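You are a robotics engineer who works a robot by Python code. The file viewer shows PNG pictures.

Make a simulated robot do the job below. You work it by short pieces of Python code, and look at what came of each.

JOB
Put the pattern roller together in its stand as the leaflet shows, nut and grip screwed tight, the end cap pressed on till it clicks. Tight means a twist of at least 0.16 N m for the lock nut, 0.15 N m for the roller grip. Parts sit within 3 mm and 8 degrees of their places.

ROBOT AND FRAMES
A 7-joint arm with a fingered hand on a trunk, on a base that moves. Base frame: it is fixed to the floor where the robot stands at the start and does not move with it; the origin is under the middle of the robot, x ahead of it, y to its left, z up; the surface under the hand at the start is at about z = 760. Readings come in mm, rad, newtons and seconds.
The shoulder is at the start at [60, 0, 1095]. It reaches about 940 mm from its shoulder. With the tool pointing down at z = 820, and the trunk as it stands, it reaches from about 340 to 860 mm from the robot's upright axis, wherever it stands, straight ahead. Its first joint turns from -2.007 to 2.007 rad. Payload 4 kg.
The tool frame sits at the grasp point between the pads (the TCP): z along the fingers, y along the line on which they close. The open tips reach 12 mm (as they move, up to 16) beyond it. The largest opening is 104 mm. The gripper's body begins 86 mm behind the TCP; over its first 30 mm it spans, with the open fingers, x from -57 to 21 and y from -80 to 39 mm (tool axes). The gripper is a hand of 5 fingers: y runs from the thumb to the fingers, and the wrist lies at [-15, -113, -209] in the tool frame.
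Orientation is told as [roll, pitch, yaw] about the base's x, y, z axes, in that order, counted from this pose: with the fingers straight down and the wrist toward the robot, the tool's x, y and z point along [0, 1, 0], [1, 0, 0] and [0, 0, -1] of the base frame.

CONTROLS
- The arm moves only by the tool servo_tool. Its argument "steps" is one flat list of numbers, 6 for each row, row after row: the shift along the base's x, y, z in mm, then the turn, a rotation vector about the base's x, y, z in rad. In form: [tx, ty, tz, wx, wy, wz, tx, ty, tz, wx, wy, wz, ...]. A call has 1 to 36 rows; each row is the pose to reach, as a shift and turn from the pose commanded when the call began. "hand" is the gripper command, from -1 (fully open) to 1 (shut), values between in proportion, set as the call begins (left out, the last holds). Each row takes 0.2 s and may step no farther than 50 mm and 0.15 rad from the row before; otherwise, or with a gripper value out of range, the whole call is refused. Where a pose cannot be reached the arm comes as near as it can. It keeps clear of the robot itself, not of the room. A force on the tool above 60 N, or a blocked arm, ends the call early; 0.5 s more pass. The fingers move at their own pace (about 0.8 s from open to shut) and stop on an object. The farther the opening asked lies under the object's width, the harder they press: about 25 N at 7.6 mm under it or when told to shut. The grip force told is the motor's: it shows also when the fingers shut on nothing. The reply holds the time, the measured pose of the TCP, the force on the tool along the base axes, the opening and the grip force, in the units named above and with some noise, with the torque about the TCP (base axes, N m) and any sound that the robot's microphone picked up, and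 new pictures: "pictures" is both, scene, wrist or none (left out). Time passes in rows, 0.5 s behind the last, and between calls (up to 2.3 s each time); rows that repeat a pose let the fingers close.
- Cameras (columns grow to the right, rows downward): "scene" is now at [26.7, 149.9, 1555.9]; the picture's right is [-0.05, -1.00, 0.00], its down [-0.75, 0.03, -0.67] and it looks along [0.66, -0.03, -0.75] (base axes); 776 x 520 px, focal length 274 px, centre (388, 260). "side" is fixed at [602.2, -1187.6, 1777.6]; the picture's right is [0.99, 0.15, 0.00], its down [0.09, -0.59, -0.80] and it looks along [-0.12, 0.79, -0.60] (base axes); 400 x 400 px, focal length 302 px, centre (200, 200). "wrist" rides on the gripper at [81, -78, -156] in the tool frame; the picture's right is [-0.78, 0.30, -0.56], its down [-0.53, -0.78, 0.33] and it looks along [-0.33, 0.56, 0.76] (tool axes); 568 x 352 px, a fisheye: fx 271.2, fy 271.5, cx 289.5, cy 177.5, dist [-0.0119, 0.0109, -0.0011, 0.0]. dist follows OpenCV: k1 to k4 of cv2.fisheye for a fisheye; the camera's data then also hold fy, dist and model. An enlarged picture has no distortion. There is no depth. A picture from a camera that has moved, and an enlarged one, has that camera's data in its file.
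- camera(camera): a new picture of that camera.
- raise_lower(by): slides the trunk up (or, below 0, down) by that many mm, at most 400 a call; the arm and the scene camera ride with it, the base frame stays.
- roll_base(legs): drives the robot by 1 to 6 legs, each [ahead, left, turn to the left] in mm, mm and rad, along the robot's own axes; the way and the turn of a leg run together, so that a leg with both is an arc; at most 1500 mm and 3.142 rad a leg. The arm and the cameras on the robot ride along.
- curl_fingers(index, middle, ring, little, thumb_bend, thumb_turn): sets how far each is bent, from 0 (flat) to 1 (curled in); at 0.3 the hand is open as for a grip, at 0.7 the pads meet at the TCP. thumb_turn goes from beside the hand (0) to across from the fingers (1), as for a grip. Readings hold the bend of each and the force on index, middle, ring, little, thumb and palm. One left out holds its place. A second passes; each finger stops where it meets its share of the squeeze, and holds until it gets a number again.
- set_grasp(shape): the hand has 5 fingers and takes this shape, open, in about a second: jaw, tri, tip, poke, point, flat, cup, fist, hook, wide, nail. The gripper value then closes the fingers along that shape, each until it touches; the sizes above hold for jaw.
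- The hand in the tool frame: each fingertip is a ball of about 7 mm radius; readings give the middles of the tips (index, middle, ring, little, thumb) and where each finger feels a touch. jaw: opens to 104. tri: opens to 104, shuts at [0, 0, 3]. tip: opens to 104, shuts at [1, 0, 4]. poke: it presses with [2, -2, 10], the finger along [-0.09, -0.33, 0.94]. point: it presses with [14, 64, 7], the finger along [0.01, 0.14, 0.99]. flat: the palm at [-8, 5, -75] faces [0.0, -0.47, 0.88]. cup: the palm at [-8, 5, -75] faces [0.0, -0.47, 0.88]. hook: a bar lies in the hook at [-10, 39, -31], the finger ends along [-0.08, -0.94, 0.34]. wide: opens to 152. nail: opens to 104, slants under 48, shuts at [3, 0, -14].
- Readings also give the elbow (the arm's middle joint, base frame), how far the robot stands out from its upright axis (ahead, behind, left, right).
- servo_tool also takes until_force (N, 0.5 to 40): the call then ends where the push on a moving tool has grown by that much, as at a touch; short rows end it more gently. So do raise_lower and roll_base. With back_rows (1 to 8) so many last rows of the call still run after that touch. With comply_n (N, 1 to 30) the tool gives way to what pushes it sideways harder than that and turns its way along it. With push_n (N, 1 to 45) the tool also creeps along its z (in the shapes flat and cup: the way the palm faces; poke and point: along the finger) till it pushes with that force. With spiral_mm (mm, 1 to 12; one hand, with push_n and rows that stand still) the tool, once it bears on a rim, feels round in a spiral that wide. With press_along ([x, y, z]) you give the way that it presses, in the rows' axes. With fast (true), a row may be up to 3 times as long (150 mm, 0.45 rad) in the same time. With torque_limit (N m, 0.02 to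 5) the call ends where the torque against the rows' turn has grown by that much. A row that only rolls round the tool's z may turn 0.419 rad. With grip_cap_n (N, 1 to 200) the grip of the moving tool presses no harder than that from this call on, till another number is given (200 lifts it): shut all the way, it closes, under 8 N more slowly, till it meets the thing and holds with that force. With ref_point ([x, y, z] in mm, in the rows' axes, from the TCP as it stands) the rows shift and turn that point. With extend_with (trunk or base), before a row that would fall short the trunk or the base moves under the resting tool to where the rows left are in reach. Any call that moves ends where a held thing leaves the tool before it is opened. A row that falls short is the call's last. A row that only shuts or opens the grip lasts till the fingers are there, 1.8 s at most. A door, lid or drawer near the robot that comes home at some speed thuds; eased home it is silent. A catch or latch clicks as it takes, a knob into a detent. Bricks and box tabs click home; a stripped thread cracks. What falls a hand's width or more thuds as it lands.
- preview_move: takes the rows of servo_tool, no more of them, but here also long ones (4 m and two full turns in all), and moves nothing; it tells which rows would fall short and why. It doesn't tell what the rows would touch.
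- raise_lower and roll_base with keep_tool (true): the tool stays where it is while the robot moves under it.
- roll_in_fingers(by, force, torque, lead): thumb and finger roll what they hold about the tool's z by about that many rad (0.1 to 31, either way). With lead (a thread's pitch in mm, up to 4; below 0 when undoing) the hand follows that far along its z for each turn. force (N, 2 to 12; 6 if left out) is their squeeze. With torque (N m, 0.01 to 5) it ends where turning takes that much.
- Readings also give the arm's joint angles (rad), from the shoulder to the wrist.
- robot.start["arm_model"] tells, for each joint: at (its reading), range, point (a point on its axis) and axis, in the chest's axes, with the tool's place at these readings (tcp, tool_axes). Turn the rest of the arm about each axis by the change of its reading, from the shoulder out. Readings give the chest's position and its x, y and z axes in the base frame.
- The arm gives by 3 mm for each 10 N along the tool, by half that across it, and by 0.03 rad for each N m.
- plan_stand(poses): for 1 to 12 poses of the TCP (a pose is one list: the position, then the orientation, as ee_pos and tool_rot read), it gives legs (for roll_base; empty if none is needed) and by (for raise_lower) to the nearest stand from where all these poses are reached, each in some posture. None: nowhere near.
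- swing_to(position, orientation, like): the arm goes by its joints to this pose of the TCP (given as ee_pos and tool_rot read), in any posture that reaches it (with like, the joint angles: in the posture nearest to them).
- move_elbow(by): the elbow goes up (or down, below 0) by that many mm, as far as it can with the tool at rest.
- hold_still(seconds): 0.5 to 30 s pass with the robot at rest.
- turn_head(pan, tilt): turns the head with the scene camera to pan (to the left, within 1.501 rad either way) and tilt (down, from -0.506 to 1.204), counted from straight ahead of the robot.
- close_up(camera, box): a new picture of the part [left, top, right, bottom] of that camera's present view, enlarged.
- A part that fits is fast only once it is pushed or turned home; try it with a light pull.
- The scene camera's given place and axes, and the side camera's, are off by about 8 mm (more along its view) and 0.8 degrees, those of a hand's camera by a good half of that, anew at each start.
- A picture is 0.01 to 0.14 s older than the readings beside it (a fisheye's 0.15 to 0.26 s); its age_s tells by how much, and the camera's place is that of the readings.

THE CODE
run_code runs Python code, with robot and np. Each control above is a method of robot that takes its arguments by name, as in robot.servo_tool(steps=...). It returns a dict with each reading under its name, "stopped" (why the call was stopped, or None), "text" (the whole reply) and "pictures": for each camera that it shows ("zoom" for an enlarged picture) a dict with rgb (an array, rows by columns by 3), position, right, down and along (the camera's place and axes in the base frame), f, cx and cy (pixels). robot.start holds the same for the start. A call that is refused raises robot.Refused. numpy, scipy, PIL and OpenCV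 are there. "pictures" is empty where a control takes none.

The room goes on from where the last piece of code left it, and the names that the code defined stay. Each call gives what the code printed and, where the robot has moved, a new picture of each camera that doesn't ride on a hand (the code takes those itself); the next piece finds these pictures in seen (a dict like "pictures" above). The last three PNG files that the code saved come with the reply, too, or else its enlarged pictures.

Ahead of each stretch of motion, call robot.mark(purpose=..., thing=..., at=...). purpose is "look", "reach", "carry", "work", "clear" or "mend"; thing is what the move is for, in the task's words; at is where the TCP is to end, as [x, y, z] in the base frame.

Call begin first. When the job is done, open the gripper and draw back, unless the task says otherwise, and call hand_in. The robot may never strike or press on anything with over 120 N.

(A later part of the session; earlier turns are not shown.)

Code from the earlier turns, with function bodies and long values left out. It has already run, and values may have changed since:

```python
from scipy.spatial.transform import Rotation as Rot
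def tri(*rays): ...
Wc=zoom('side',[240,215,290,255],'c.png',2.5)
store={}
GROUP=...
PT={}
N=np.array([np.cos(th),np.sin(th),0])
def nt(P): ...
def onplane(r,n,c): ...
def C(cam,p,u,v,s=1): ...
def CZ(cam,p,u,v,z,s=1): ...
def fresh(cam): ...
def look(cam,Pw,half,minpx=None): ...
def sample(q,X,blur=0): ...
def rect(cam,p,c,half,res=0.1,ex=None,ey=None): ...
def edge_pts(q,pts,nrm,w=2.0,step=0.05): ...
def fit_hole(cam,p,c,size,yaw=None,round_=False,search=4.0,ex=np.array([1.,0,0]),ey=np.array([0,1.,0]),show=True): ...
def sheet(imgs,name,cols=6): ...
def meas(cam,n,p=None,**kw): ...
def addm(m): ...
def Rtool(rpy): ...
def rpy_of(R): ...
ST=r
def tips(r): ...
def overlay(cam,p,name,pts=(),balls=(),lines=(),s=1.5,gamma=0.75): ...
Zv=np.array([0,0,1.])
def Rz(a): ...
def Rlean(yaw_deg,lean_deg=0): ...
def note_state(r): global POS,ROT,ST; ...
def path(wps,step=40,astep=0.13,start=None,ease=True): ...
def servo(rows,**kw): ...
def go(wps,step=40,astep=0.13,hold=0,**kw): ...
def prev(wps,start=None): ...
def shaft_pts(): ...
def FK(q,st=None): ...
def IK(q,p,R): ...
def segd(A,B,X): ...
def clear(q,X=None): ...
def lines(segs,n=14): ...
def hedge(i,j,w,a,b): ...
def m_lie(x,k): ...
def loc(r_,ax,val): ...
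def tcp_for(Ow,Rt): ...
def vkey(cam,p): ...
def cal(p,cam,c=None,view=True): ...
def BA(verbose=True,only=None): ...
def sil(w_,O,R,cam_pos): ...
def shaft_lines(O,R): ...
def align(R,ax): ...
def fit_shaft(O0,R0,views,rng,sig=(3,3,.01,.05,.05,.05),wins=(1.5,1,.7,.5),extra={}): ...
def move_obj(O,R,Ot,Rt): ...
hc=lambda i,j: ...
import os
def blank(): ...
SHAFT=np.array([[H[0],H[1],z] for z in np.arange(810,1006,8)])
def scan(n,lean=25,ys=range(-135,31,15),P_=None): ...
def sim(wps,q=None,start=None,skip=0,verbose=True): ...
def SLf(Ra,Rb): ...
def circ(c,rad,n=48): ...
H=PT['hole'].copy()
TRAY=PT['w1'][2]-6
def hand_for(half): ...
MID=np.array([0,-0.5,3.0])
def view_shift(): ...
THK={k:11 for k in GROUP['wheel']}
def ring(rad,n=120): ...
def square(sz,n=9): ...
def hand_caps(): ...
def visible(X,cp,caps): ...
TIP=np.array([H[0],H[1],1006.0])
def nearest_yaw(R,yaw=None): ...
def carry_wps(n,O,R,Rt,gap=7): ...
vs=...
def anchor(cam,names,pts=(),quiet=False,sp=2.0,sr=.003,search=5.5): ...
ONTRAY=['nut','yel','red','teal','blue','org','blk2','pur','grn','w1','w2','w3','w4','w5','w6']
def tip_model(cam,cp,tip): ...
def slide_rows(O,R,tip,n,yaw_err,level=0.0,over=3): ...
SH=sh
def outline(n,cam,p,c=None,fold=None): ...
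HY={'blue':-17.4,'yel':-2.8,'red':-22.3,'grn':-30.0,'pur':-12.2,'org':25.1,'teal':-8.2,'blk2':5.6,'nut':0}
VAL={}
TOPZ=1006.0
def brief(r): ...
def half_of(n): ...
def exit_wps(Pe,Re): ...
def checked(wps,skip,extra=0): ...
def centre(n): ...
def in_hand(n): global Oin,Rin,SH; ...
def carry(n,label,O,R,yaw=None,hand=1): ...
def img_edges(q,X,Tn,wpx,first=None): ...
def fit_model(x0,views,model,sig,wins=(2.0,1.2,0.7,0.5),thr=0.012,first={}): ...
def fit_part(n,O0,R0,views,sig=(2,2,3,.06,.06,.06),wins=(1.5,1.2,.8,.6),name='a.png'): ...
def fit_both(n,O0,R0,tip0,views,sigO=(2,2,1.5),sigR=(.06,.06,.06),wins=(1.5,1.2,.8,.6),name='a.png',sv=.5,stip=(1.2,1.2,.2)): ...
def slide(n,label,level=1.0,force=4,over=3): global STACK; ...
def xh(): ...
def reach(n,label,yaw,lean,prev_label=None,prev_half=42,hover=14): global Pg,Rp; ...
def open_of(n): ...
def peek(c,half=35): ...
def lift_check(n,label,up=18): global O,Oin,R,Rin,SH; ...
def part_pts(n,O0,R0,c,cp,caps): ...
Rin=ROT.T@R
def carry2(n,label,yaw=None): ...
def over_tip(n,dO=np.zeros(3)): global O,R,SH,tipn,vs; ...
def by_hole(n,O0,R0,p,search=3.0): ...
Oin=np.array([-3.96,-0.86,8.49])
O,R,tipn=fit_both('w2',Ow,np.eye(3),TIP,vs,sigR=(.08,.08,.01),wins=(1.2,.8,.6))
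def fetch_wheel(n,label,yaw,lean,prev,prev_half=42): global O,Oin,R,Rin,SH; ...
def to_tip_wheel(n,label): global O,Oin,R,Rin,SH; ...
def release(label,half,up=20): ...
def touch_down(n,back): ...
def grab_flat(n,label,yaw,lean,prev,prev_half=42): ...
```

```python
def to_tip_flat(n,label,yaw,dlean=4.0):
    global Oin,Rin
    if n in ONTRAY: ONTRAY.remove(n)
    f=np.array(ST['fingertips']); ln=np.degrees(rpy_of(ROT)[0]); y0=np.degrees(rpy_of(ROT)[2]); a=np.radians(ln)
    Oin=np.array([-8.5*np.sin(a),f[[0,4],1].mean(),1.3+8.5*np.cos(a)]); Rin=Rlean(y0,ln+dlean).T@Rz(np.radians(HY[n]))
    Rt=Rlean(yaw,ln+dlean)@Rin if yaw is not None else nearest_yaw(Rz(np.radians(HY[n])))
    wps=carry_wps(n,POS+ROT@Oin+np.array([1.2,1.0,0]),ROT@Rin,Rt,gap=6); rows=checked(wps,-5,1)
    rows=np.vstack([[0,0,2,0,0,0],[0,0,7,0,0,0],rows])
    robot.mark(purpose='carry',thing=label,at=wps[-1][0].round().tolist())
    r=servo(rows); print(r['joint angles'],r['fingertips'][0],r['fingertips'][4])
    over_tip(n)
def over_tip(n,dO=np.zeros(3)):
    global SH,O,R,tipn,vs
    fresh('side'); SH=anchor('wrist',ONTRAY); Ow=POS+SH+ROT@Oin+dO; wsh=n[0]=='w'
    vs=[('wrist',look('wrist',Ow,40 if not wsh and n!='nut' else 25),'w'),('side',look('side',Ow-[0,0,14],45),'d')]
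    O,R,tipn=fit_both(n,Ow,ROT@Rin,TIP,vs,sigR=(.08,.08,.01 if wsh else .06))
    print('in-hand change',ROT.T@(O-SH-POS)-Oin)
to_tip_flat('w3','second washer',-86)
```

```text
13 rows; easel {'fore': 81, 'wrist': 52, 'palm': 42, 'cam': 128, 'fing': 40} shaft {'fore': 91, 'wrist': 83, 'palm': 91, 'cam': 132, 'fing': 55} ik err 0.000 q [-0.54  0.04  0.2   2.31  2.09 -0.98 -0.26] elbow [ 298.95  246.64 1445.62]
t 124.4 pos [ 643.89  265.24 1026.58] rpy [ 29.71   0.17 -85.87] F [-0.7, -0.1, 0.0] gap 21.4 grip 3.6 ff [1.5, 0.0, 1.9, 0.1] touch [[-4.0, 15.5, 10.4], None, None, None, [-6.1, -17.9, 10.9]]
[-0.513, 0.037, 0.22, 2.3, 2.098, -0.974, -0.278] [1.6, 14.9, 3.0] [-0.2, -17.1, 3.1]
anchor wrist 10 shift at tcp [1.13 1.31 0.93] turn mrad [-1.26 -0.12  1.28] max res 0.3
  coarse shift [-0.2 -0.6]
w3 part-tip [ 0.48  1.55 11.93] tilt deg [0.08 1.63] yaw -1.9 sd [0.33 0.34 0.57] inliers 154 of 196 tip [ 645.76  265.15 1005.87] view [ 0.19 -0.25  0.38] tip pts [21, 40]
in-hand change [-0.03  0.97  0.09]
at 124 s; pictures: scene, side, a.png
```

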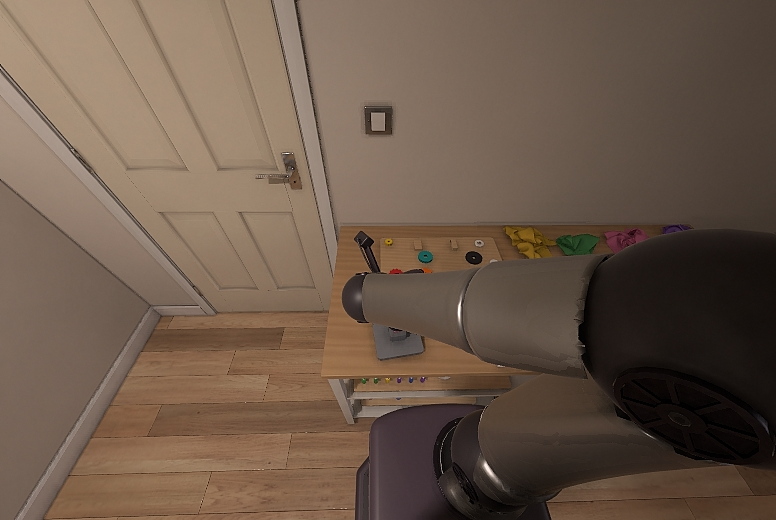

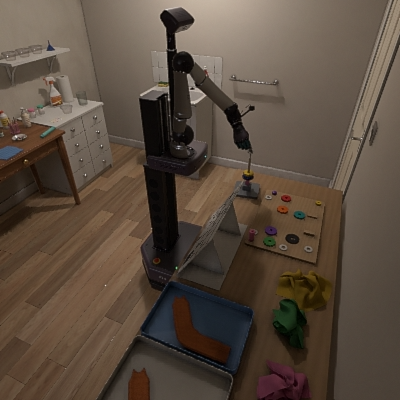

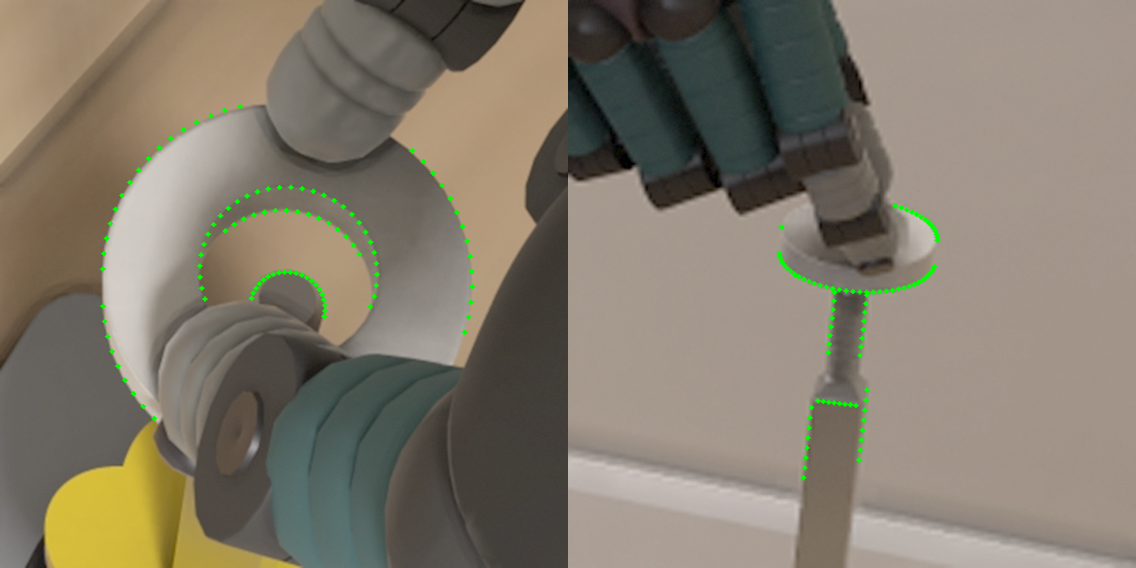

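```python
e=slide('w3','second washer',force=3); assert abs(e)<2.5
os.replace('a.png','b.png')
STACK=895.3
def grab_wheel(n,label,yaw,lean,prev,prev_half=32):
    reach(n,label,yaw,lean,prev,prev_half)
    touch_down(n,0.4)
    r=servo([[0]*6],hand=1,grip_cap_n=8); f=np.array(r['fingertips']); print(f[0],f[4]); peek(PT[n],48)
    assert abs((f[0,1]-f[4,1])/2-VAL[n][2])<3.5 and r['finger forces'][0]>2 and r['finger forces'][4]>2,'grip'
def checked(wps,skip,extra=0):
    sim(wps,skip=skip); rows=path(wps)
    assert min(SIMC)>20,'clearance'
    pv=robot.preview_move(steps=rows.ravel().tolist())['text']
    assert pv.startswith('every row'),pv
    return np.vstack([rows]+[rows[-1:]]*extra)
def sim(wps,q=None,start=None,skip=0,verbose=True):
    global SIMC
    q=np.array(ST['joint angles']) if q is None else q
    p0,R0=(POS,ROT) if start is None else start
    rows=path(wps,start=start); we={};ws={};em=0
    for i,rw in enumerate(rows):
        q,e=IK(q,p0+rw[:3],Rot.from_rotvec(rw[3:]).as_matrix()@R0); em=max(em,e)
        for k,v in clear(q).items(): we[k]=min(we.get(k,1e9),round(float(v)))
        for k,v in clear(q,SHAFT).items():
            if (k in('fing','palm')) and (i<skip if skip>=0 else i>=len(rows)+skip): continue
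            ws[k]=min(ws.get(k,1e9),round(float(v)))
    SIMC=list(we.values())+list(ws.values())
    if verbose: print(len(rows),'rows; easel',list(we.values()),'shaft',ws,'ik err %.3f'%em)
    return q
grab_wheel('red','red wheel',-97.3,26,'second washer')
```

```text
t 130.8 pos [645.31 261.2  904.49] rpy [ 30.2    1.5  -85.83] F [-0.3, 0.3, 1.1] gap 18.9 grip 5.5 ff [4.6, 0.0, 4.2, 0.0] touch [[-3.4, 15.0, 9.8], None, None, None, [-5.1, -17.5, 10.4]]
    stopped in row 16: the force on the tool changed by as much as was asked; the commanded pose now lies on the row's line, as far along as the tool got
down 122.1 of 122.5 [-0.55, 0.44, 0.169, 2.379, 1.663, -0.84, 0.332]
15 rows; easel [304, 281, 216, 342, 199] shaft {'fore': 54, 'wrist': 40, 'cam': 91, 'palm': 101, 'fing': 126} ik err 0.000
t 132.9 pos [644.97 259.49 924.  ] rpy [ 30.2    1.49 -85.86] F [0.0, 0.4, 0.7] gap 49.5 grip 0.1 ff [0.0, 0.1, 0.0, 0.0] touch None
t 137.1 pos [861.7  203.72 797.72] rpy [ 25.88   0.25 -97.33] F [0.0, 0.2, 0.0] gap 71.7 grip 0.1 ff [0.0, 0.0, 0.0, 0.1] touch None
easel 277 shaft 55 [-0.412, 1.037, 0.0, 1.524, 1.944, -0.81, -0.145]
anchor wrist 7 shift at tcp [ 2.19  0.97 -1.01] turn mrad [ 0.34 -0.13 -0.8 ] max res 0.6
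red moved [-0.    0.01  0.  ] yaw -22.6 offset [ -1.63  -3.44 -11.35]
t 139.4 pos [858.64 198.92 783.78] rpy [ 25.81   0.23 -97.45] F [0.0, 0.6, 0.8] gap 52.4 grip 7.3 ff [6.2, 0.0, 5.7, 0.0] touch [[-0.4, 29.3, 5.3], None, None, None, [0.5, -27.3, 4.1]]
    stopped in row 7: the force on the tool changed by as much as was asked; the commanded pose now lies on the row's line, as far along as the tool got
t 140.1 pos [858.54 199.02 783.66] rpy [ 25.81   0.24 -97.47] F [0.6, 0.8, 1.3] gap 49.9 grip 8.1 ff [7.7, 0.1, 7.6, 0.0] touch [[0.4, 27.0, 4.5], None, None, None, [0.1, -26.9, 3.3]]
[-0.1 33.9  3.4] [ -0.1 -33.5   3.7]
at 140 s; pictures: scene, side, b.png, a.png
```

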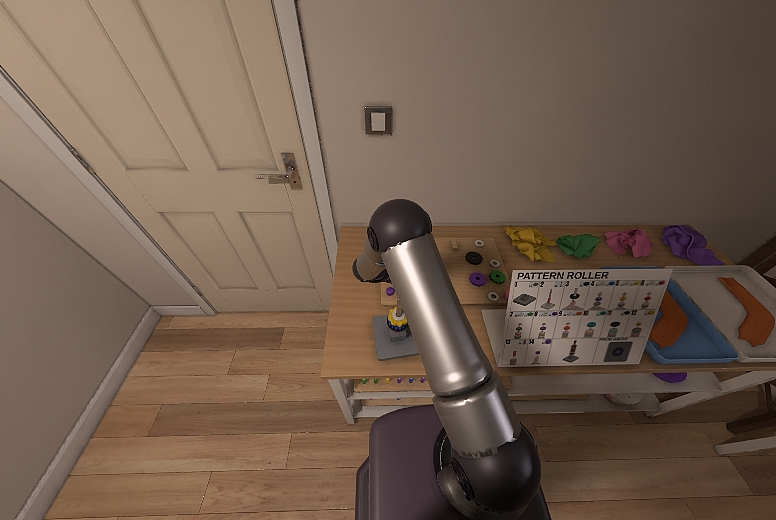

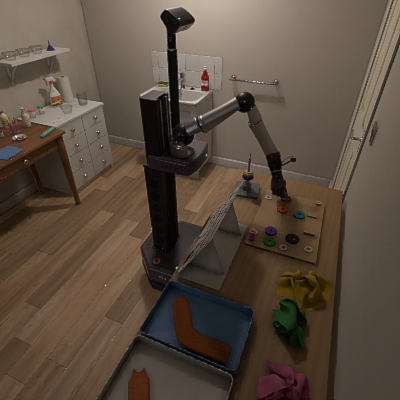

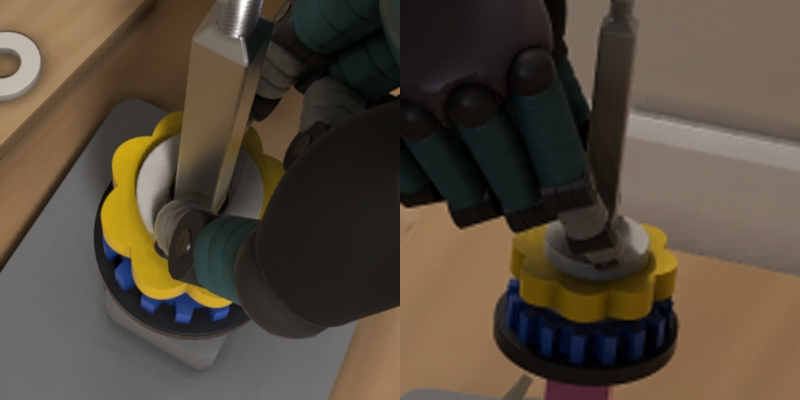

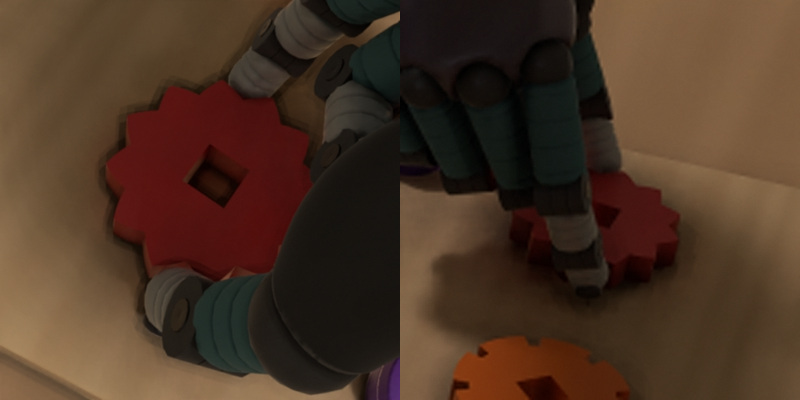

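```python
to_tip_wheel('red','red wheel')
```

```text
anchor wrist 7 shift at tcp [2.36 2.47 0.34] turn mrad [ 0.43 -0.98  1.18] max res 0.5
  hole: shift [ 1.25 -1.1   0.  ] turn -0.7 size 12.73 rms 0.02
red at [863.79 201.14 784.8 ] tilt deg [0.4  0.26] yaw -22.6 inliers 194 of 202
in tool [ 2.97 -0.03  0.54]
12 rows; easel [303, 269, 213, 353, 198] shaft {'fore': 53, 'wrist': 42, 'palm': 43, 'cam': 166, 'fing': 69} ik err 0.000
t 143.4 pos [ 643.42  264.37 1023.  ] rpy [ 25.96   0.05 -80.6 ] F [-0.1, -1.1, -0.7] gap 50.3 grip 7.7 ff [8.0, 0.0, 8.0, 0.0] touch [[-0.4, 28.1, 4.2], None, None, None, [0.6, -26.4, 3.2]]
[-0.475, 0.019, 0.22, 2.307, 2.114, -0.915, -0.422] [-0.3, 32.8, 4.1] [-0.1, -33.5, 3.7]
anchor wrist 9 shift at tcp [1.28 1.77 1.03] turn mrad [ 1.26 -1.45 -3.33] max res 0.3
  hole: shift [-0.16 -0.94  0.01] turn 0.2 size 12.71 rms 0.04
red part-tip [ 1.66 -0.1  17.22] tilt deg [-0.04  0.39] yaw -5.9 sd [0.1  0.14 0.05] inliers 349 of 380 tip [ 645.83  265.01 1005.88] view [ 0.11 -1.7  -2.2 ] tip pts [13, 33]
in-hand change [-0.99  2.26  1.06]
at 143 s; pictures: scene, side, a.png
```

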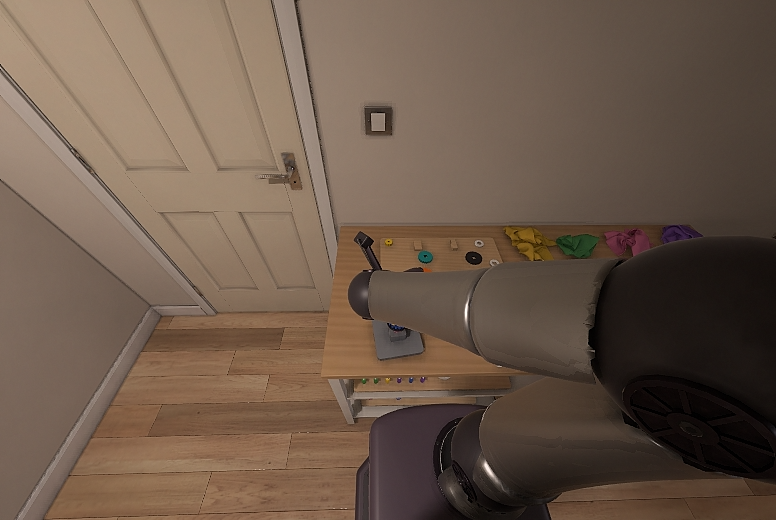

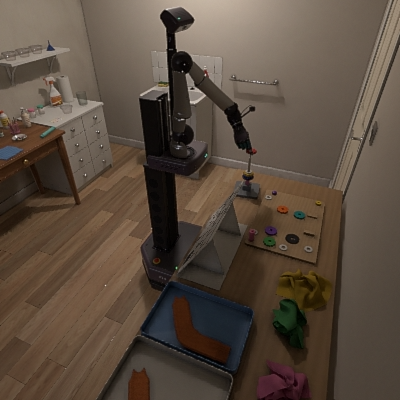

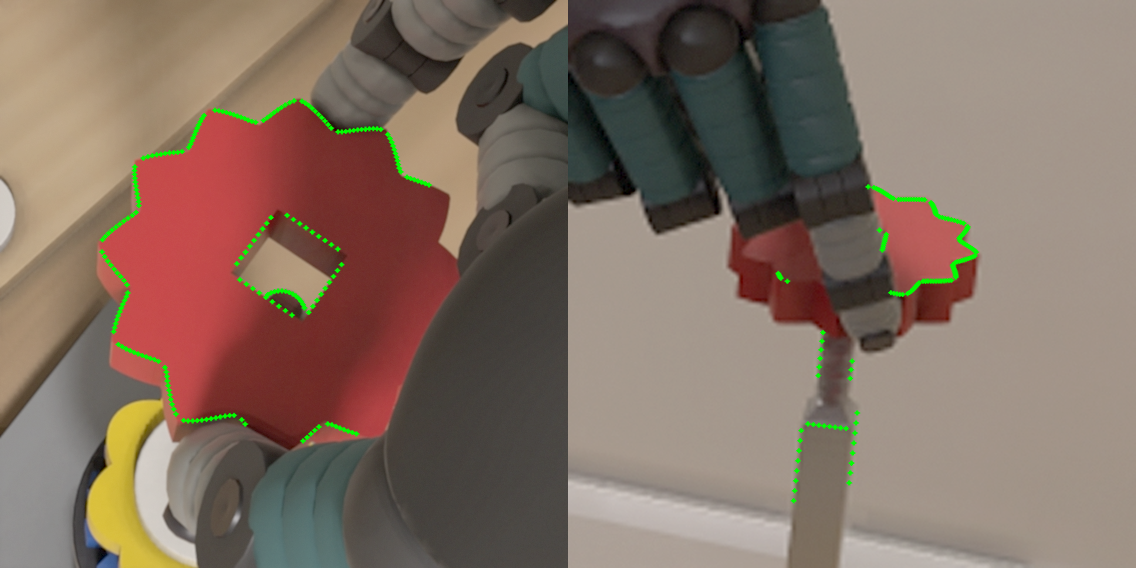

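```python
e=slide('red','red wheel'); assert abs(e)<2.5
os.replace('a.png','b.png')
STACK=906.3
grab_flat('w6','third washer',-92,26,'red wheel')
```

```text
t 149.5 pos [640.96 263.81 906.61] rpy [ 25.69   0.66 -80.57] F [-0.9, -0.2, 1.4] gap 50.2 grip 8.4 ff [8.3, 0.0, 7.9, 0.1] touch [[-0.1, 27.9, 4.0], None, None, None, [1.1, -26.6, 2.9]]
    stopped in row 16: the force on the tool changed by as much as was asked; the commanded pose now lies on the row's line, as far along as the tool got
down 116.4 of 116.8 [-0.524, 0.408, 0.18, 2.381, 1.684, -0.805, 0.168]
21 rows; easel [55, 112, 93, 232, 86] shaft {'fore': 133, 'wrist': 42, 'cam': 95, 'palm': 140, 'fing': 146} ik err 0.000
t 151.6 pos [641.85 265.81 925.72] rpy [ 25.69   0.73 -80.48] F [0.1, -0.1, -0.4] gap 70.0 grip 0.0 ff [0.1, 0.0, 0.0, 0.1] touch None
t 156.3 pos [ 934.52 -176.    797.7 ] rpy [ 26.33  -0.17 -91.98] F [-0.2, 0.2, 0.1] gap 46.2 grip 0.1 ff [0.0, 0.0, 0.0, 0.0] touch None
easel 54 shaft 201 [0.264, 1.314, -0.002, 0.878, 2.129, -0.463, -1.063]
anchor wrist 1 shift at tcp [ 1.73  0.92 -0.42] turn mrad [ 0.43 -0.67  0.25] max res 0.0
w6 moved [-0.05  0.02  0.  ] yaw 0.0 offset [ -1.47   0.97 -16.92]
t 158.3 pos [ 935.04 -174.23  785.47] rpy [ 26.33  -0.07 -91.92] F [1.0, -0.1, 2.5] gap 44.2 grip 0.1 ff [0.0, 0.0, 2.3, 0.0] touch [None, None, None, None, [-5.0, -33.1, 11.7]]
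    stopped in row 7: the force on the tool changed by as much as was asked; the commanded pose now lies on the row's line, as far along as the tool got
t 160.0 pos [ 934.3  -175.23  787.5 ] rpy [ 26.39  -0.31 -91.96] F [-0.2, -0.3, 5.5] gap 22.1 grip 7.6 ff [5.4, 0.0, 5.5, 0.0] touch [[-1.8, 16.4, 10.3], None, None, None, [-3.4, -17.9, 10.4]]
[ 1.  14.5  3.2] [  0.3 -16.8   1.3]
at 160 s; pictures: scene, side, b.png, a.png
```

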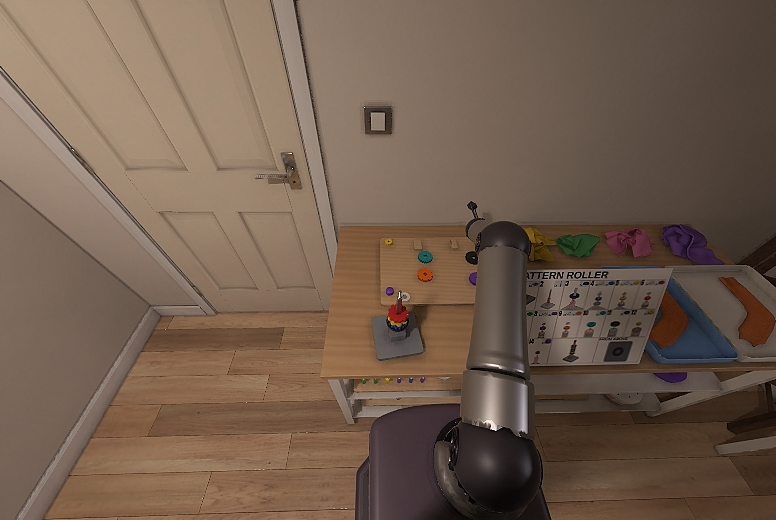

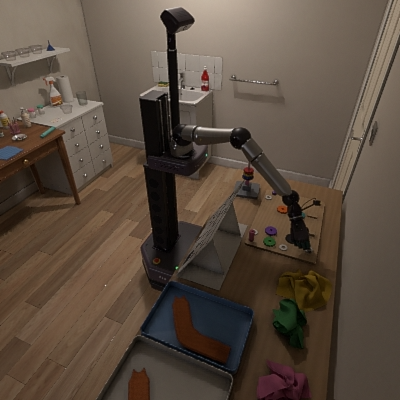

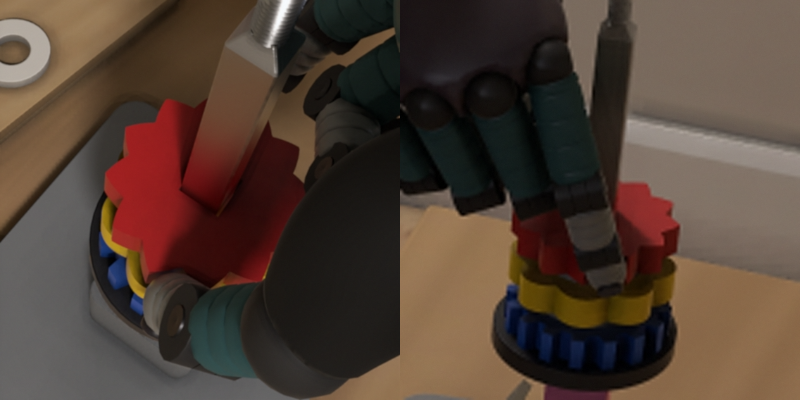

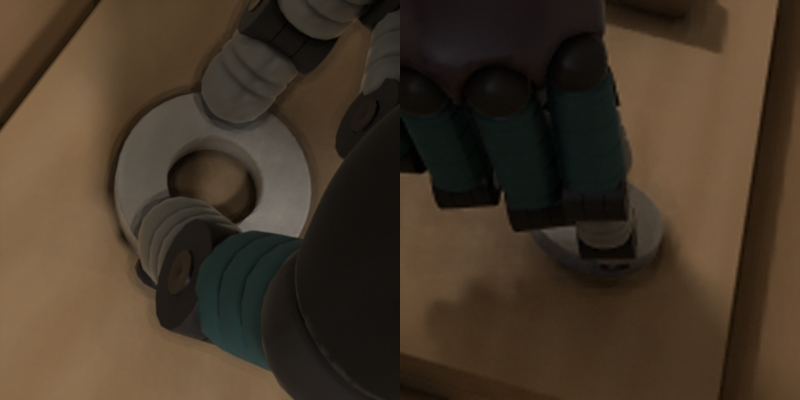

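```python
def touch_down(n,back):
    d=centre(n); dz=d[2]-THK[n]+9.6
    if n[0]=='w' or n[:3]=='blk': d=d+1.3*xh()
    rows=[[d[0],d[1],min(0,dz+8),0,0,0]]+[[d[0],d[1],dz+z,0,0,0] for z in (4,2,0.5,-1,-2.2,-3.4,-4.6,-4.6+back)]
    return servo(rows,until_force=2,back_rows=1)
to_tip_flat('w6','third washer',-88)
```

```text
18 rows; easel [58, 107, 89, 223, 82] shaft {'fore': 140, 'wrist': 92, 'palm': 104, 'cam': 184, 'fing': 88} ik err 0.000
t 165.0 pos [ 642.34  263.33 1024.99] rpy [ 30.05   0.04 -88.49] F [-0.4, -0.6, -0.5] gap 20.6 grip 3.6 ff [0.5, 0.0, 0.5, 0.0] touch [[-4.4, 14.8, 9.7], None, None, None, [-5.3, -18.4, 10.6]]
[-0.583, 0.059, 0.161, 2.29, 2.114, -1.004, -0.234] [1.3, 15.6, 3.5] [-0.2, -17.9, 1.8]
anchor wrist 8 shift at tcp [ 1.78  2.97 -0.52] turn mrad [0.75 0.64 0.43] max res 0.2
  coarse shift [-0.2 -0.6]
w6 part-tip [-0.49  1.15  9.09] tilt deg [-0.97  0.78] yaw 3.5 sd [0.29 0.34 0.57] inliers 156 of 196 tip [ 645.65  265.31 1005.84] view [ 0.24 -0.27  0.63] tip pts [20, 36]
in-hand change [-0.09  1.03 -0.13]
at 165 s; pictures: scene, side, a.png
```

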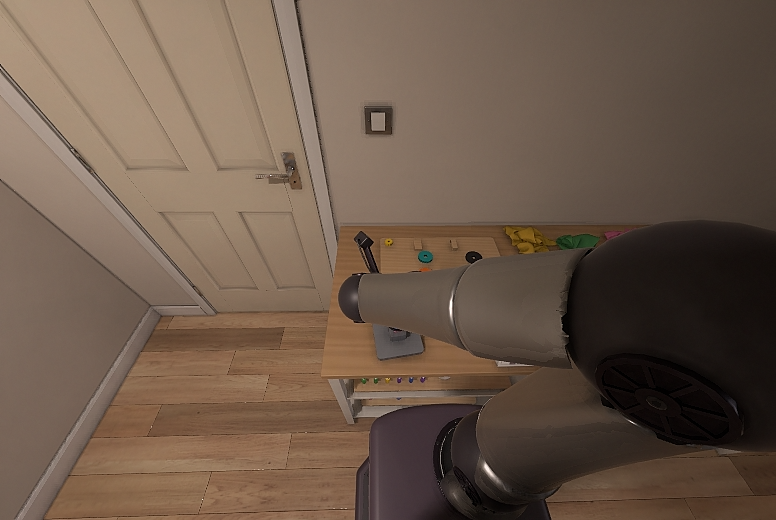

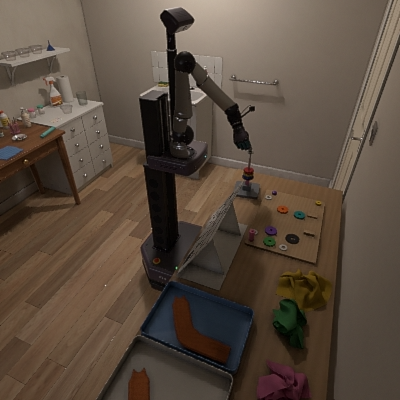

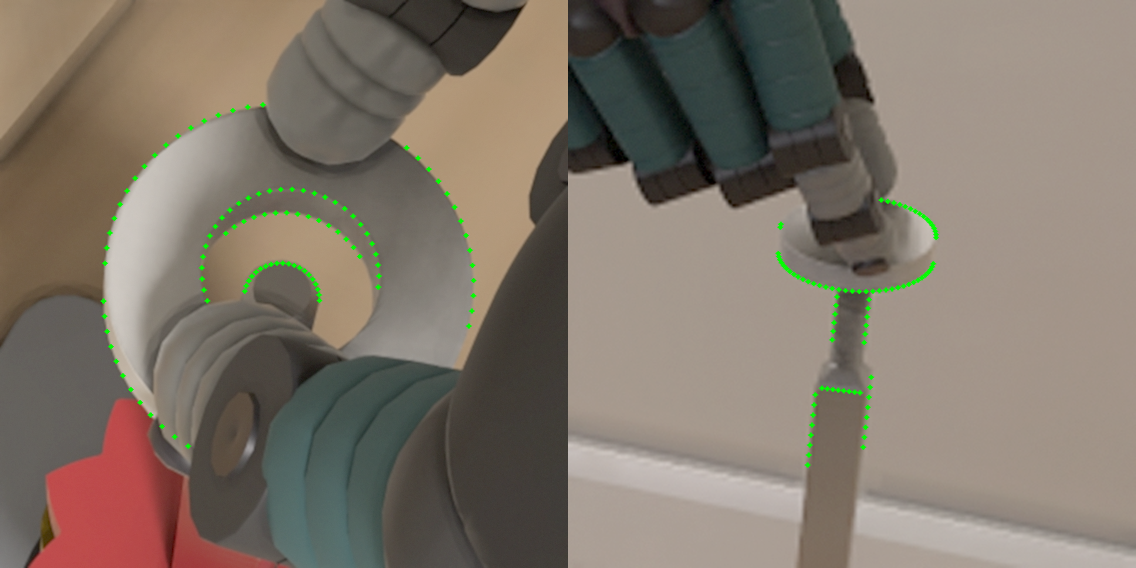

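```python
e=slide('w6','third washer',force=3); assert abs(e)<2.5
os.replace('a.png','b.png')
STACK=912.3
for y,l in [(-104.7,26),(-104.7,22),(-134.7,24)]:
    Rp=Rlean(y,l); Pg=np.r_[PT['grn'][:2],TRAY+9.6]-Rp@MID; q=sim(exit_wps(Pg,Rp),skip=8); print(y,l,q)
```

```text
t 170.8 pos [645.51 262.44 921.79] rpy [ 29.08   0.85 -88.48] F [-1.5, -0.3, 0.4] gap 21.5 grip 4.8 ff [2.7, 0.1, 2.2, 0.1] touch [[-4.4, 15.0, 10.4], None, None, None, [-5.6, -17.9, 9.5]]
    stopped in row 15: the force on the tool changed by as much as was asked; the commanded pose now lies on the row's line, as far along as the tool got
down 103.2 of 102.6 [-0.607, 0.387, 0.126, 2.342, 1.824, -0.86, 0.197]
19 rows; easel [9, 16, 8, 128, 7] shaft {'fore': 140, 'wrist': 46, 'cam': 106, 'palm': 143, 'fing': 150} ik err 0.000
-104.7 26 [ 0.    1.13 -0.46  1.56  1.64 -0.19 -0.06]
19 rows; easel [15, 22, 11, 138, 9] shaft {'fore': 140, 'wrist': 46, 'cam': 106, 'palm': 145, 'fing': 151} ik err 0.000
-104.7 22 [ 0.07  1.1  -0.37  1.52  1.93 -0.28 -0.45]
19 rows; easel [65, 55, 16, 161, 6] shaft {'fore': 140, 'wrist': 46, 'cam': 106, 'palm': 133, 'fing': 156} ik err 0.000
-134.7 24 [ 0.1   1.17 -0.21  1.29  2.3  -0.78 -0.42]
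at 171 s; pictures: scene, side, b.png
```

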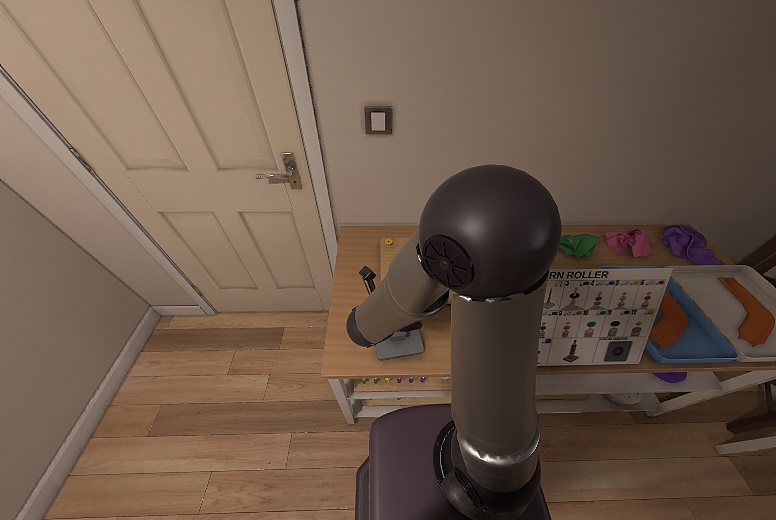

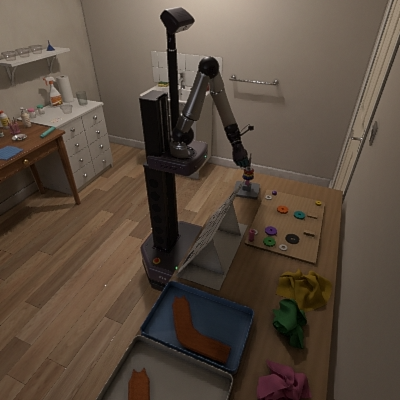

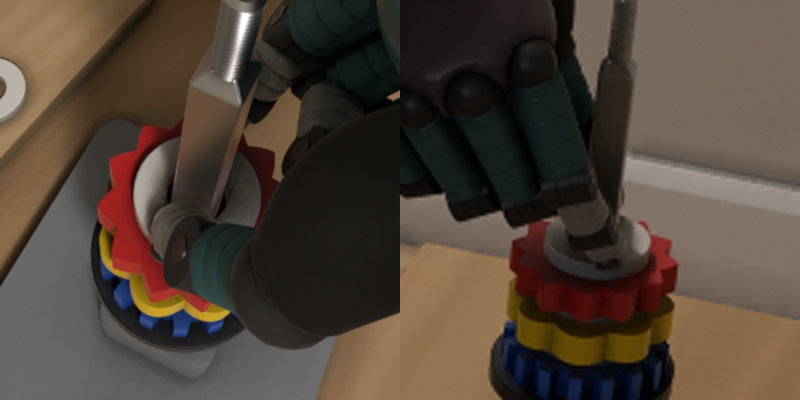

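```python
gt,res=tri(C('side',Wc,249,402,2.5),C('wrist',store['w4'],577,716,2)); print('grip stud top',gt,res)
def cyl_model(parts,cp,c):
    d=cp-c; s=np.array([-d[1],d[0],0]); s/=np.linalg.norm(s)
    return lines([(k*r_*s+[0,0,a],k*r_*s+[0,0,b]) for r_,a,b in parts for k in (1,-1)],10)
pg=look('side',gt-[0,0,30],42); views=[('side',pg,'d'),('wrist',store['w4'],'w')]
cps={k:cal(p,c)['position'] for c,p,k in views}
def mg(x,k):
    X,Tn=cyl_model([(x[2],776,825)],cps[k],gt); return X+[x[0],x[1],0],Tn
x,sd,info=fit_model([gt[0],gt[1],13],views,mg,[3,3,2],wins=(3,2,1,.6)); print(x,sd,info); GRIP=np.array([x[0],x[1],TRAY]); GR=x[2]
capc=CZ('scene',store['s1_a'],123,553,790,1.5); pc=look('side',capc-[0,0,8],22); print(capc)
a=overlay('side',pg,None,pts=np.r_[circ(GRIP,GR,24),circ(GRIP+[0,0,60],GR,24),circ(GRIP+[0,0,68],5.5,12)],s=1.5)
b=overlay('side',pc,None,pts=np.r_[circ(np.r_[capc[:2],TRAY],13.5,24),circ(np.r_[capc[:2],TRAY+16],13.5,24)],s=1.5)
sheet([a,b],'a.png')
```

```text
grip stud top [ 679.31 -149.1   835.57] [0.6762606333580904, 0.6762606333580824]
[ 678.9  -147.01   13.08] [0.07 0.8  0.06] inliers 31 of 40
[800.36 243.52 790.  ]
at 171 s; pictures: a.png
```

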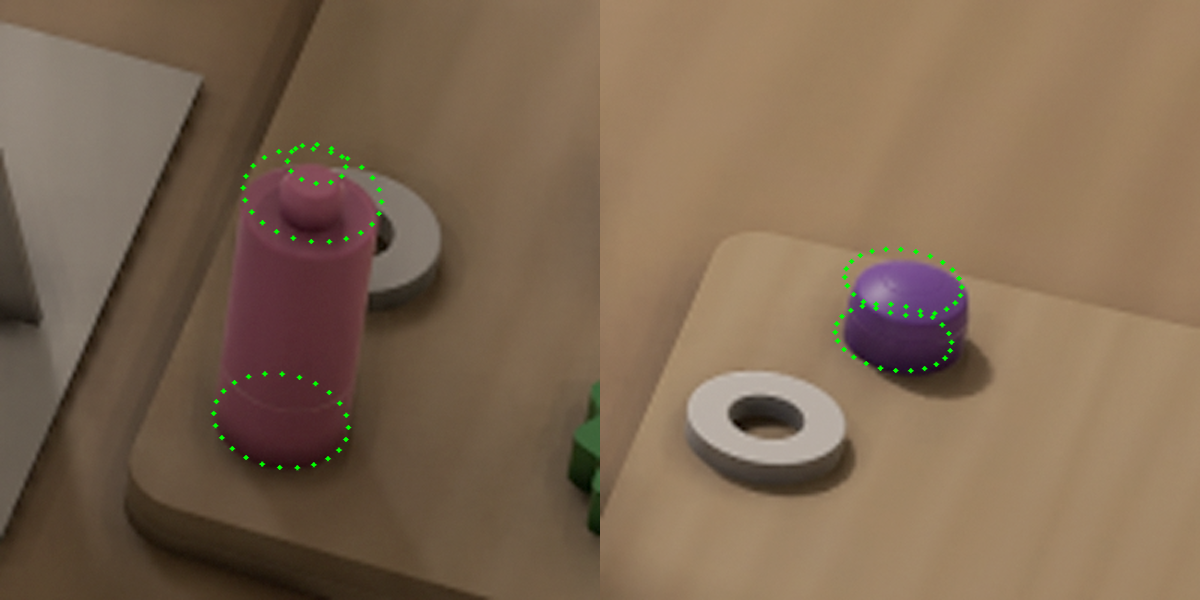

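```python
CAP=np.array([803,242.,TRAY])
GP=np.vstack([circ(GRIP+[0,0,z],13,16) for z in range(0,57,8)]+[circ(GRIP+[0,0,63],6,8)])
def boxd(L,lo,hi): return np.linalg.norm(np.maximum(np.maximum(np.array(lo)-L,L-np.array(hi)),0),axis=1).min()
def hand_clear(p,R,X,half):
    L=(X-p)@R; A=np.array
    return min(boxd(L,[-58,-15,-86],[0,41,-28]),boxd(L,[-57,-80,-116],[21,39,-86]),segd(A([0,half,3]),A([3,half+14,-22]),L)-9,segd(A([3,half+14,-22]),A([12,34,-75]),L)-11,
               segd(A([0,-half,3]),A([0,-half-6,-20]),L)-9,segd(A([0,-half-6,-20]),A([0,-50,-70]),L)-13,segd(A([0,-50,-70]),A([0,-55,-100]),L)-22)
def stack_pts(top): return np.vstack([circ([H[0],H[1],z],32,16) for z in np.arange(854,top+1,10)]+[circ([H[0],H[1],z],36,12) for z in (780,795,809)]+[SHAFT])
def scan2(n,ys,lean,P_=None,X=None):
    P_=np.r_[PT[n][:2],TRAY+9.6] if P_ is None else P_; out=[]
    for y in ys:
        q=np.array(ST['joint angles']); p0,R0=FK(q)[:2]; R=Rlean(y,lean); p=P_-R@MID
        for rw in path([(p,R)],start=(p0,R0),step=60,astep=.25,ease=False): q,e=IK(q,p0+rw[:3],Rot.from_rotvec(rw[3:]).as_matrix()@R0)
        out.append('%d:%s e%d s%d g%d|'%(y,'!' if e>2e-3 else '',min(clear(q).values()),min(clear(q,stack_pts(985)).values()),hand_clear(p,R,GP if X is None else X,open_of(n))))
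    print(n,lean,' '.join(out))
scan2('grn',[-104.7,-134.7,-164.7],26);scan2('grn',[-104.7,-134.7,-164.7],20)
scan2('pur',[-95.75,-107,-118.25,-129.5,-140.75],26);scan2('pur',[-84.5,-95.75,-107,-118.25,-129.5],20)
scan2('w5',[-95,-105,-115,-125,-135],26)
for l in (26,14): scan2('w4',[-100,-115,-130,-145,-160,-175,-190],l)
CP=np.vstack([circ(CAP+[0,0,z],14,16) for z in (0,8,15)])
for l in (26,18): scan2('w1',[-150,-135,-120,-30,-15,0,15,30],l,X=CP)
blank()
```

```text
grn 26 -104: e10 s151 g0| -134: e56 s155 g0| -164: e51 s154 g6|
grn 20 -104: e13 s171 g0| -134: e57 s168 g0| -164: e51 s164 g8|
pur 26 -95: e48 s110 g24| -107: e62 s101 g39| -118: e62 s99 g40| -129: e61 s102 g36| -140: e59 s109 g36|
pur 20 -84: e30 s129 g14| -95: e54 s116 g25| -107: e69 s115 g39| -118: e66 s115 g41| -129: e61 s119 g37|
w5 26 -95: e11 s186 g44| -105: e28 s179 g45| -115: e43 s175 g42| -125: e57 s169 g37| -135: e67 s163 g40|
w4 26 -100: e-10 s134 g-8| -115: e-18 s109 g-4| -130: e-18 s106 g6| -145: e-21 s113 g13| -160: e-8 s127 g21| -175: e7 s143 g29| -190: e22 s155 g36|
w4 14 -100: e5 s135 g-9| -115: e-4 s133 g-7| -130: e-15 s138 g2| -145: e-20 s149 g13| -160: e-7 s162 g21| -175: e8 s174 g29| -190: e24 s184 g36|
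w1 26 -150: e248 s9 g2| -135: e240 s13 g0| -120: e228 s6 g3| -30: e131 s-11 g36| -15: e95 s-5 g28| 0: e60 s12 g20| 15: e40 s34 g13| 30: e47 s54 g5|
w1 18 -150: e247 s16 g3| -135: e238 s22 g1| -120: e227 s19 g2| -30: e157 s-5 g36| -15: e122 s-14 g28| 0: e87 s-11 g20| 15: e62 s6 g12| 30: e63 s29 g4|
at 171 s; pictures: z.png
```

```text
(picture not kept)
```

```python
def hand_parts(p,R,X,half):
    L=(X-p)@R; A=np.array
    return np.round([boxd(L,[-58,-15,-86],[0,41,-28]),boxd(L,[-57,-80,-116],[21,39,-86]),segd(A([0,half,3]),A([3,half+14,-22]),L)-9,segd(A([3,half+14,-22]),A([12,34,-75]),L)-11],0)
for y in (-164.7,-168,-194.7):
    Rp=Rlean(y,23); Pg=np.r_[PT['grn'][:2],TRAY+9.6]-Rp@MID; print(y,hand_parts(Pg,Rp,GP,40))
BOW=0
def exit_wps(Pe,Re):
    S_=SLf(ROT,Re); d=Pe-POS; d[2]=0; L=np.linalg.norm(d); u=d/L; zt=TOPZ+24; at=lambda s,z,b=0:np.r_[(POS+u*s+b*BOW*N)[:2],z]
    w_=[(at(0,TOPZ-5),ROT)] if POS[2]<TOPZ-20 else []
    w_+=[(at(12,zt+2),S_(0.02)),(at(min(75,0.5*L),zt+6,0.4),S_(0.22))]
    if L>230: w_+=[(at(0.72*L,955,1),S_(0.85))]
    else: w_+=[(at(0.92*L,955,1),S_(0.85))]
    return w_+[(np.r_[Pe[:2],Pe[2]+35]+0.25*BOW*N,Re),(Pe,Re)]
def carry_wps(n,O,R,Rt,gap=7):
    pt,Rtt=move_obj(O,R,TIP+[0,0,gap+THK[n]],Rt); S_=SLf(ROT,Rtt)
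    d=POS-pt; d[2]=0; L=np.linalg.norm(d); u=d/L
    wps=[(POS+[0,0,12],ROT)] if POS[2]<795 else []
    wps+=[(np.r_[(POS-u*0.08*L+0.5*BOW*N)[:2],POS[2]+75],S_(0.05)),(np.r_[(pt+u*max(0.45*L,85)+BOW*N)[:2],pt[2]-25],S_(0.6)),(pt+u*35+[0,0,14],S_(0.97)),(pt,Rtt)]
    return wps
def gsim(wps,half=42):
    print('grip clearance',round(min(hand_clear(POS+rw[:3],Rot.from_rotvec(rw[3:]).as_matrix()@ROT,GP,half) for rw in path(wps,step=15,astep=.05))))
BOW=55; Rp=Rlean(-164.7,23); Pg=np.r_[PT['grn'][:2],TRAY+9.6]-Rp@MID
wps=exit_wps(Pg+[0,0,14],Rp); q=sim(wps,skip=6); print(q); gsim(wps)
Rs=Rlean(-140.6,23)
rows=np.vstack([path(wps)]+[np.r_[np.array(p)-POS,Rot.from_matrix(R_@ROT.T).as_rotvec()] for p,R_ in [(Pg,Rp),(Pg+[40,40,120],Rp),(TIP+[0,0,20],Rs),(TIP+[0,0,-85],Rs)]])
print(robot.preview_move(steps=rows.ravel().tolist())['text']); blank()
```

```text
-164.7 [25. 43. 11.  9.]
-168 [27. 46.  9.  7.]
-194.7 [37. 59. 14. 12.]
19 rows; easel [83, 134, 81, 218, 55] shaft {'fore': 141, 'wrist': 46, 'cam': 107, 'palm': 103, 'fing': 108} ik err 0.000
[ 0.14  1.32 -0.17  0.87  2.61 -1.31 -0.35]
grip clearance 7
every row is in reach
fingertips at the last pose, as now bent (base frame): [[635.0, 254.0, 917.0], [627.0, 290.0, 969.0], [618.0, 306.0, 969.0], [612.0, 316.0, 969.0], [658.0, 276.0, 918.0]]
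at 171 s; pictures: scene, side, z.png
```

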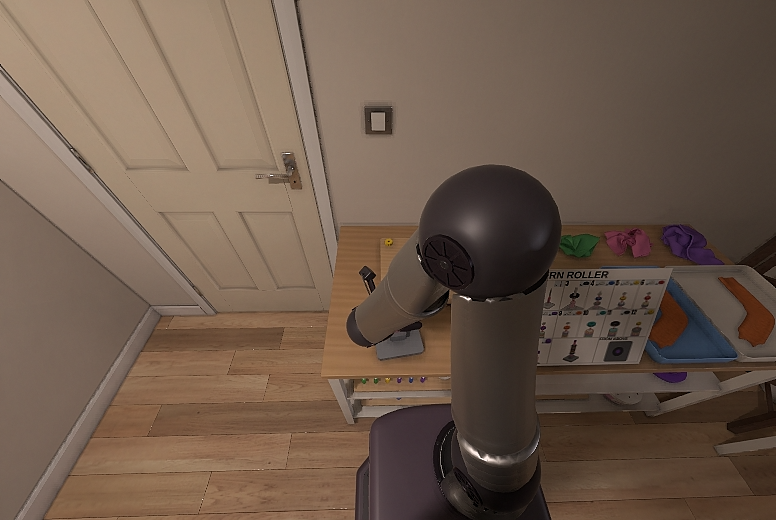

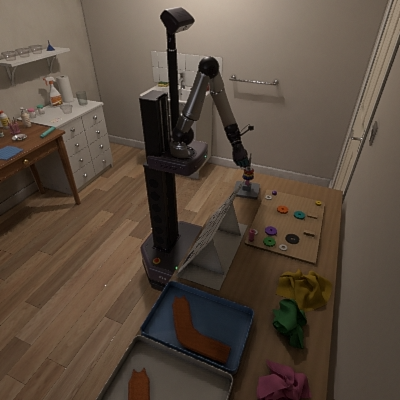

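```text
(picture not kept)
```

```python
OPENS={'grn':40.5}
def open_of(n): return OPENS.get(n,44 if n[:3]=='blk' else (42 if n in GROUP['wheel'] else 30))
grab_wheel('grn','green wheel',-164.7,23,'third washer')
```

```text
19 rows; easel [83, 134, 81, 218, 55] shaft {'fore': 141, 'wrist': 46, 'cam': 107, 'palm': 141, 'fing': 170} ik err 0.000
t 172.6 pos [643.71 261.96 940.8 ] rpy [ 29.13   0.72 -88.38] F [0.1, -0.8, -0.3] gap 48.7 grip 0.1 ff [0.0, 0.0, 0.0, 0.0] touch None
t 177.1 pos [ 762.23 -153.31  797.41] rpy [  23.26    0.24 -164.42] F [-0.2, 0.1, -0.9] gap 67.2 grip 0.0 ff [0.0, 0.0, 0.1, 0.0] touch None
easel 54 shaft 186 [0.202, 1.297, -0.028, 0.897, 2.459, -1.325, -0.284]
anchor wrist 2 shift at tcp [ 2.11  0.61 -0.24] turn mrad [ 0.11 -0.98 -0.76] max res 0.1
grn moved [-0.01 -0.02  0.  ] yaw -29.9 offset [ -1.78   0.05 -11.75]
t 179.9 pos [ 759.84 -152.94  784.63] rpy [  23.13    0.23 -164.31] F [-0.7, -0.4, -0.1] gap 67.1 grip 0.0 ff [0.1, 0.0, 0.2, 0.0] touch None
    a touch in row 7; it went on from row 9
t 181.2 pos [ 759.69 -152.93  784.75] rpy [  23.13    0.21 -164.3 ] F [0.7, 0.7, 1.6] gap 50.8 grip 8.1 ff [7.4, 0.0, 8.6, 0.0] touch [[0.5, 26.1, 3.7], None, None, None, [0.6, -30.8, 3.6]]
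[-0.2 31.   3.8] [  0.4 -35.3   3. ]
at 181 s; pictures: scene, side, a.png
```

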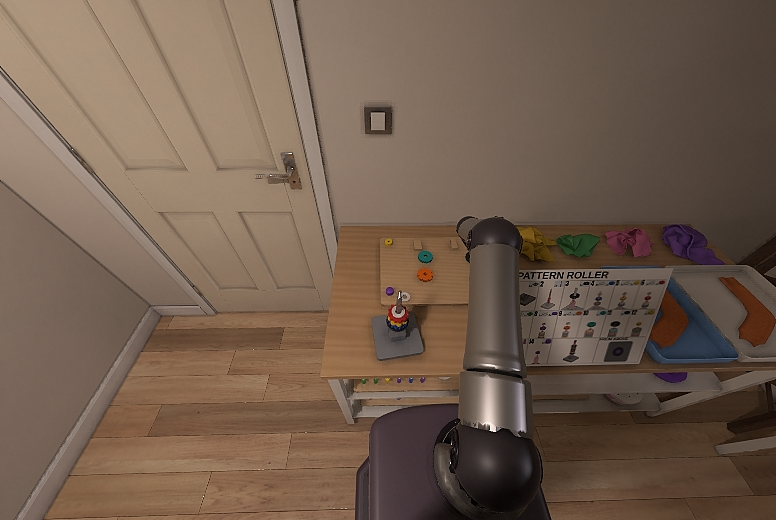

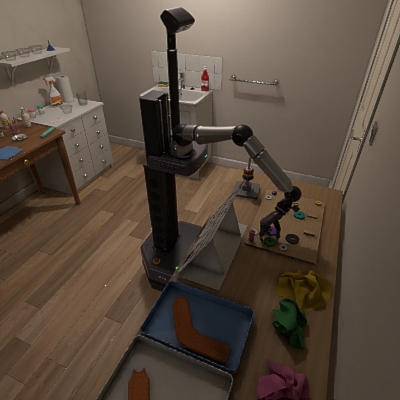

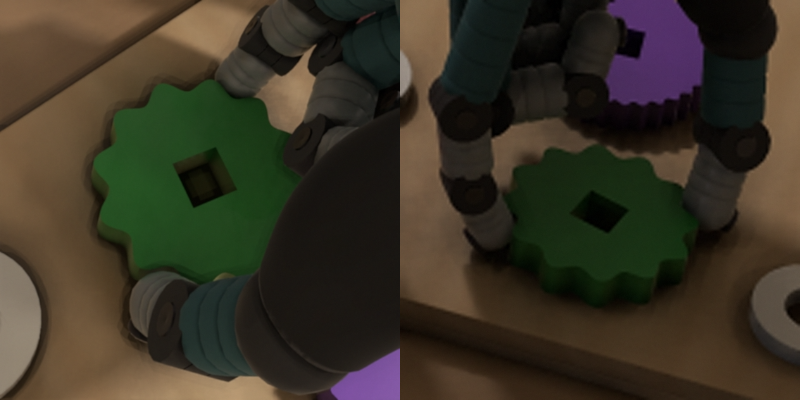

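```python
to_tip_wheel('grn','green wheel')
```

```text
anchor wrist 1 shift at tcp [ 2.51  0.61 -0.47] turn mrad [ 0.23 -0.95  0.15] max res 0.1
  hole: shift [-1.66 -0.63  0.  ] turn -0.1 size 12.68 rms 0.01
grn at [ 764.05 -153.68  784.45] tilt deg [-0.01  0.03] yaw -30.4 inliers 181 of 181
in tool [ 1.73 -1.41  0.55]
17 rows; easel [77, 129, 74, 210, 54] shaft {'fore': 176, 'wrist': 94, 'palm': 87, 'cam': 181, 'fing': 94} ik err 0.000
t 186.2 pos [ 644.53  264.75 1022.37] rpy [  22.99    0.21 -140.03] F [-0.1, -0.4, 0.4] gap 50.0 grip 8.4 ff [7.5, 0.0, 7.5, 0.1] touch [[-1.6, 25.6, 3.8], None, None, None, [0.6, -30.0, 3.7]]
[-0.408, 0.41, 0.295, 1.806, 2.576, -1.573, 0.105] [-0.2, 31.0, 3.8] [0.4, -35.3, 3.0]
anchor wrist 7 shift at tcp [1.88 3.05 0.03] turn mrad [-0.76 -1.26  0.39] max res 2.4
  hole: shift [-0.01  0.33  0.  ] turn -0.1 size 12.79 rms 0.02
grn part-tip [ 2.28  1.96 15.56] tilt deg [0.75 1.31] yaw -6.7 sd [0.16 0.12 0.06] inliers 356 of 529 tip [ 646.    264.98 1005.88] view [-0.23 -0.61 -0.52] tip pts [22, 34]
in-hand change [-0.4   0.53  1.07]
at 186 s; pictures: scene, side, a.png
```

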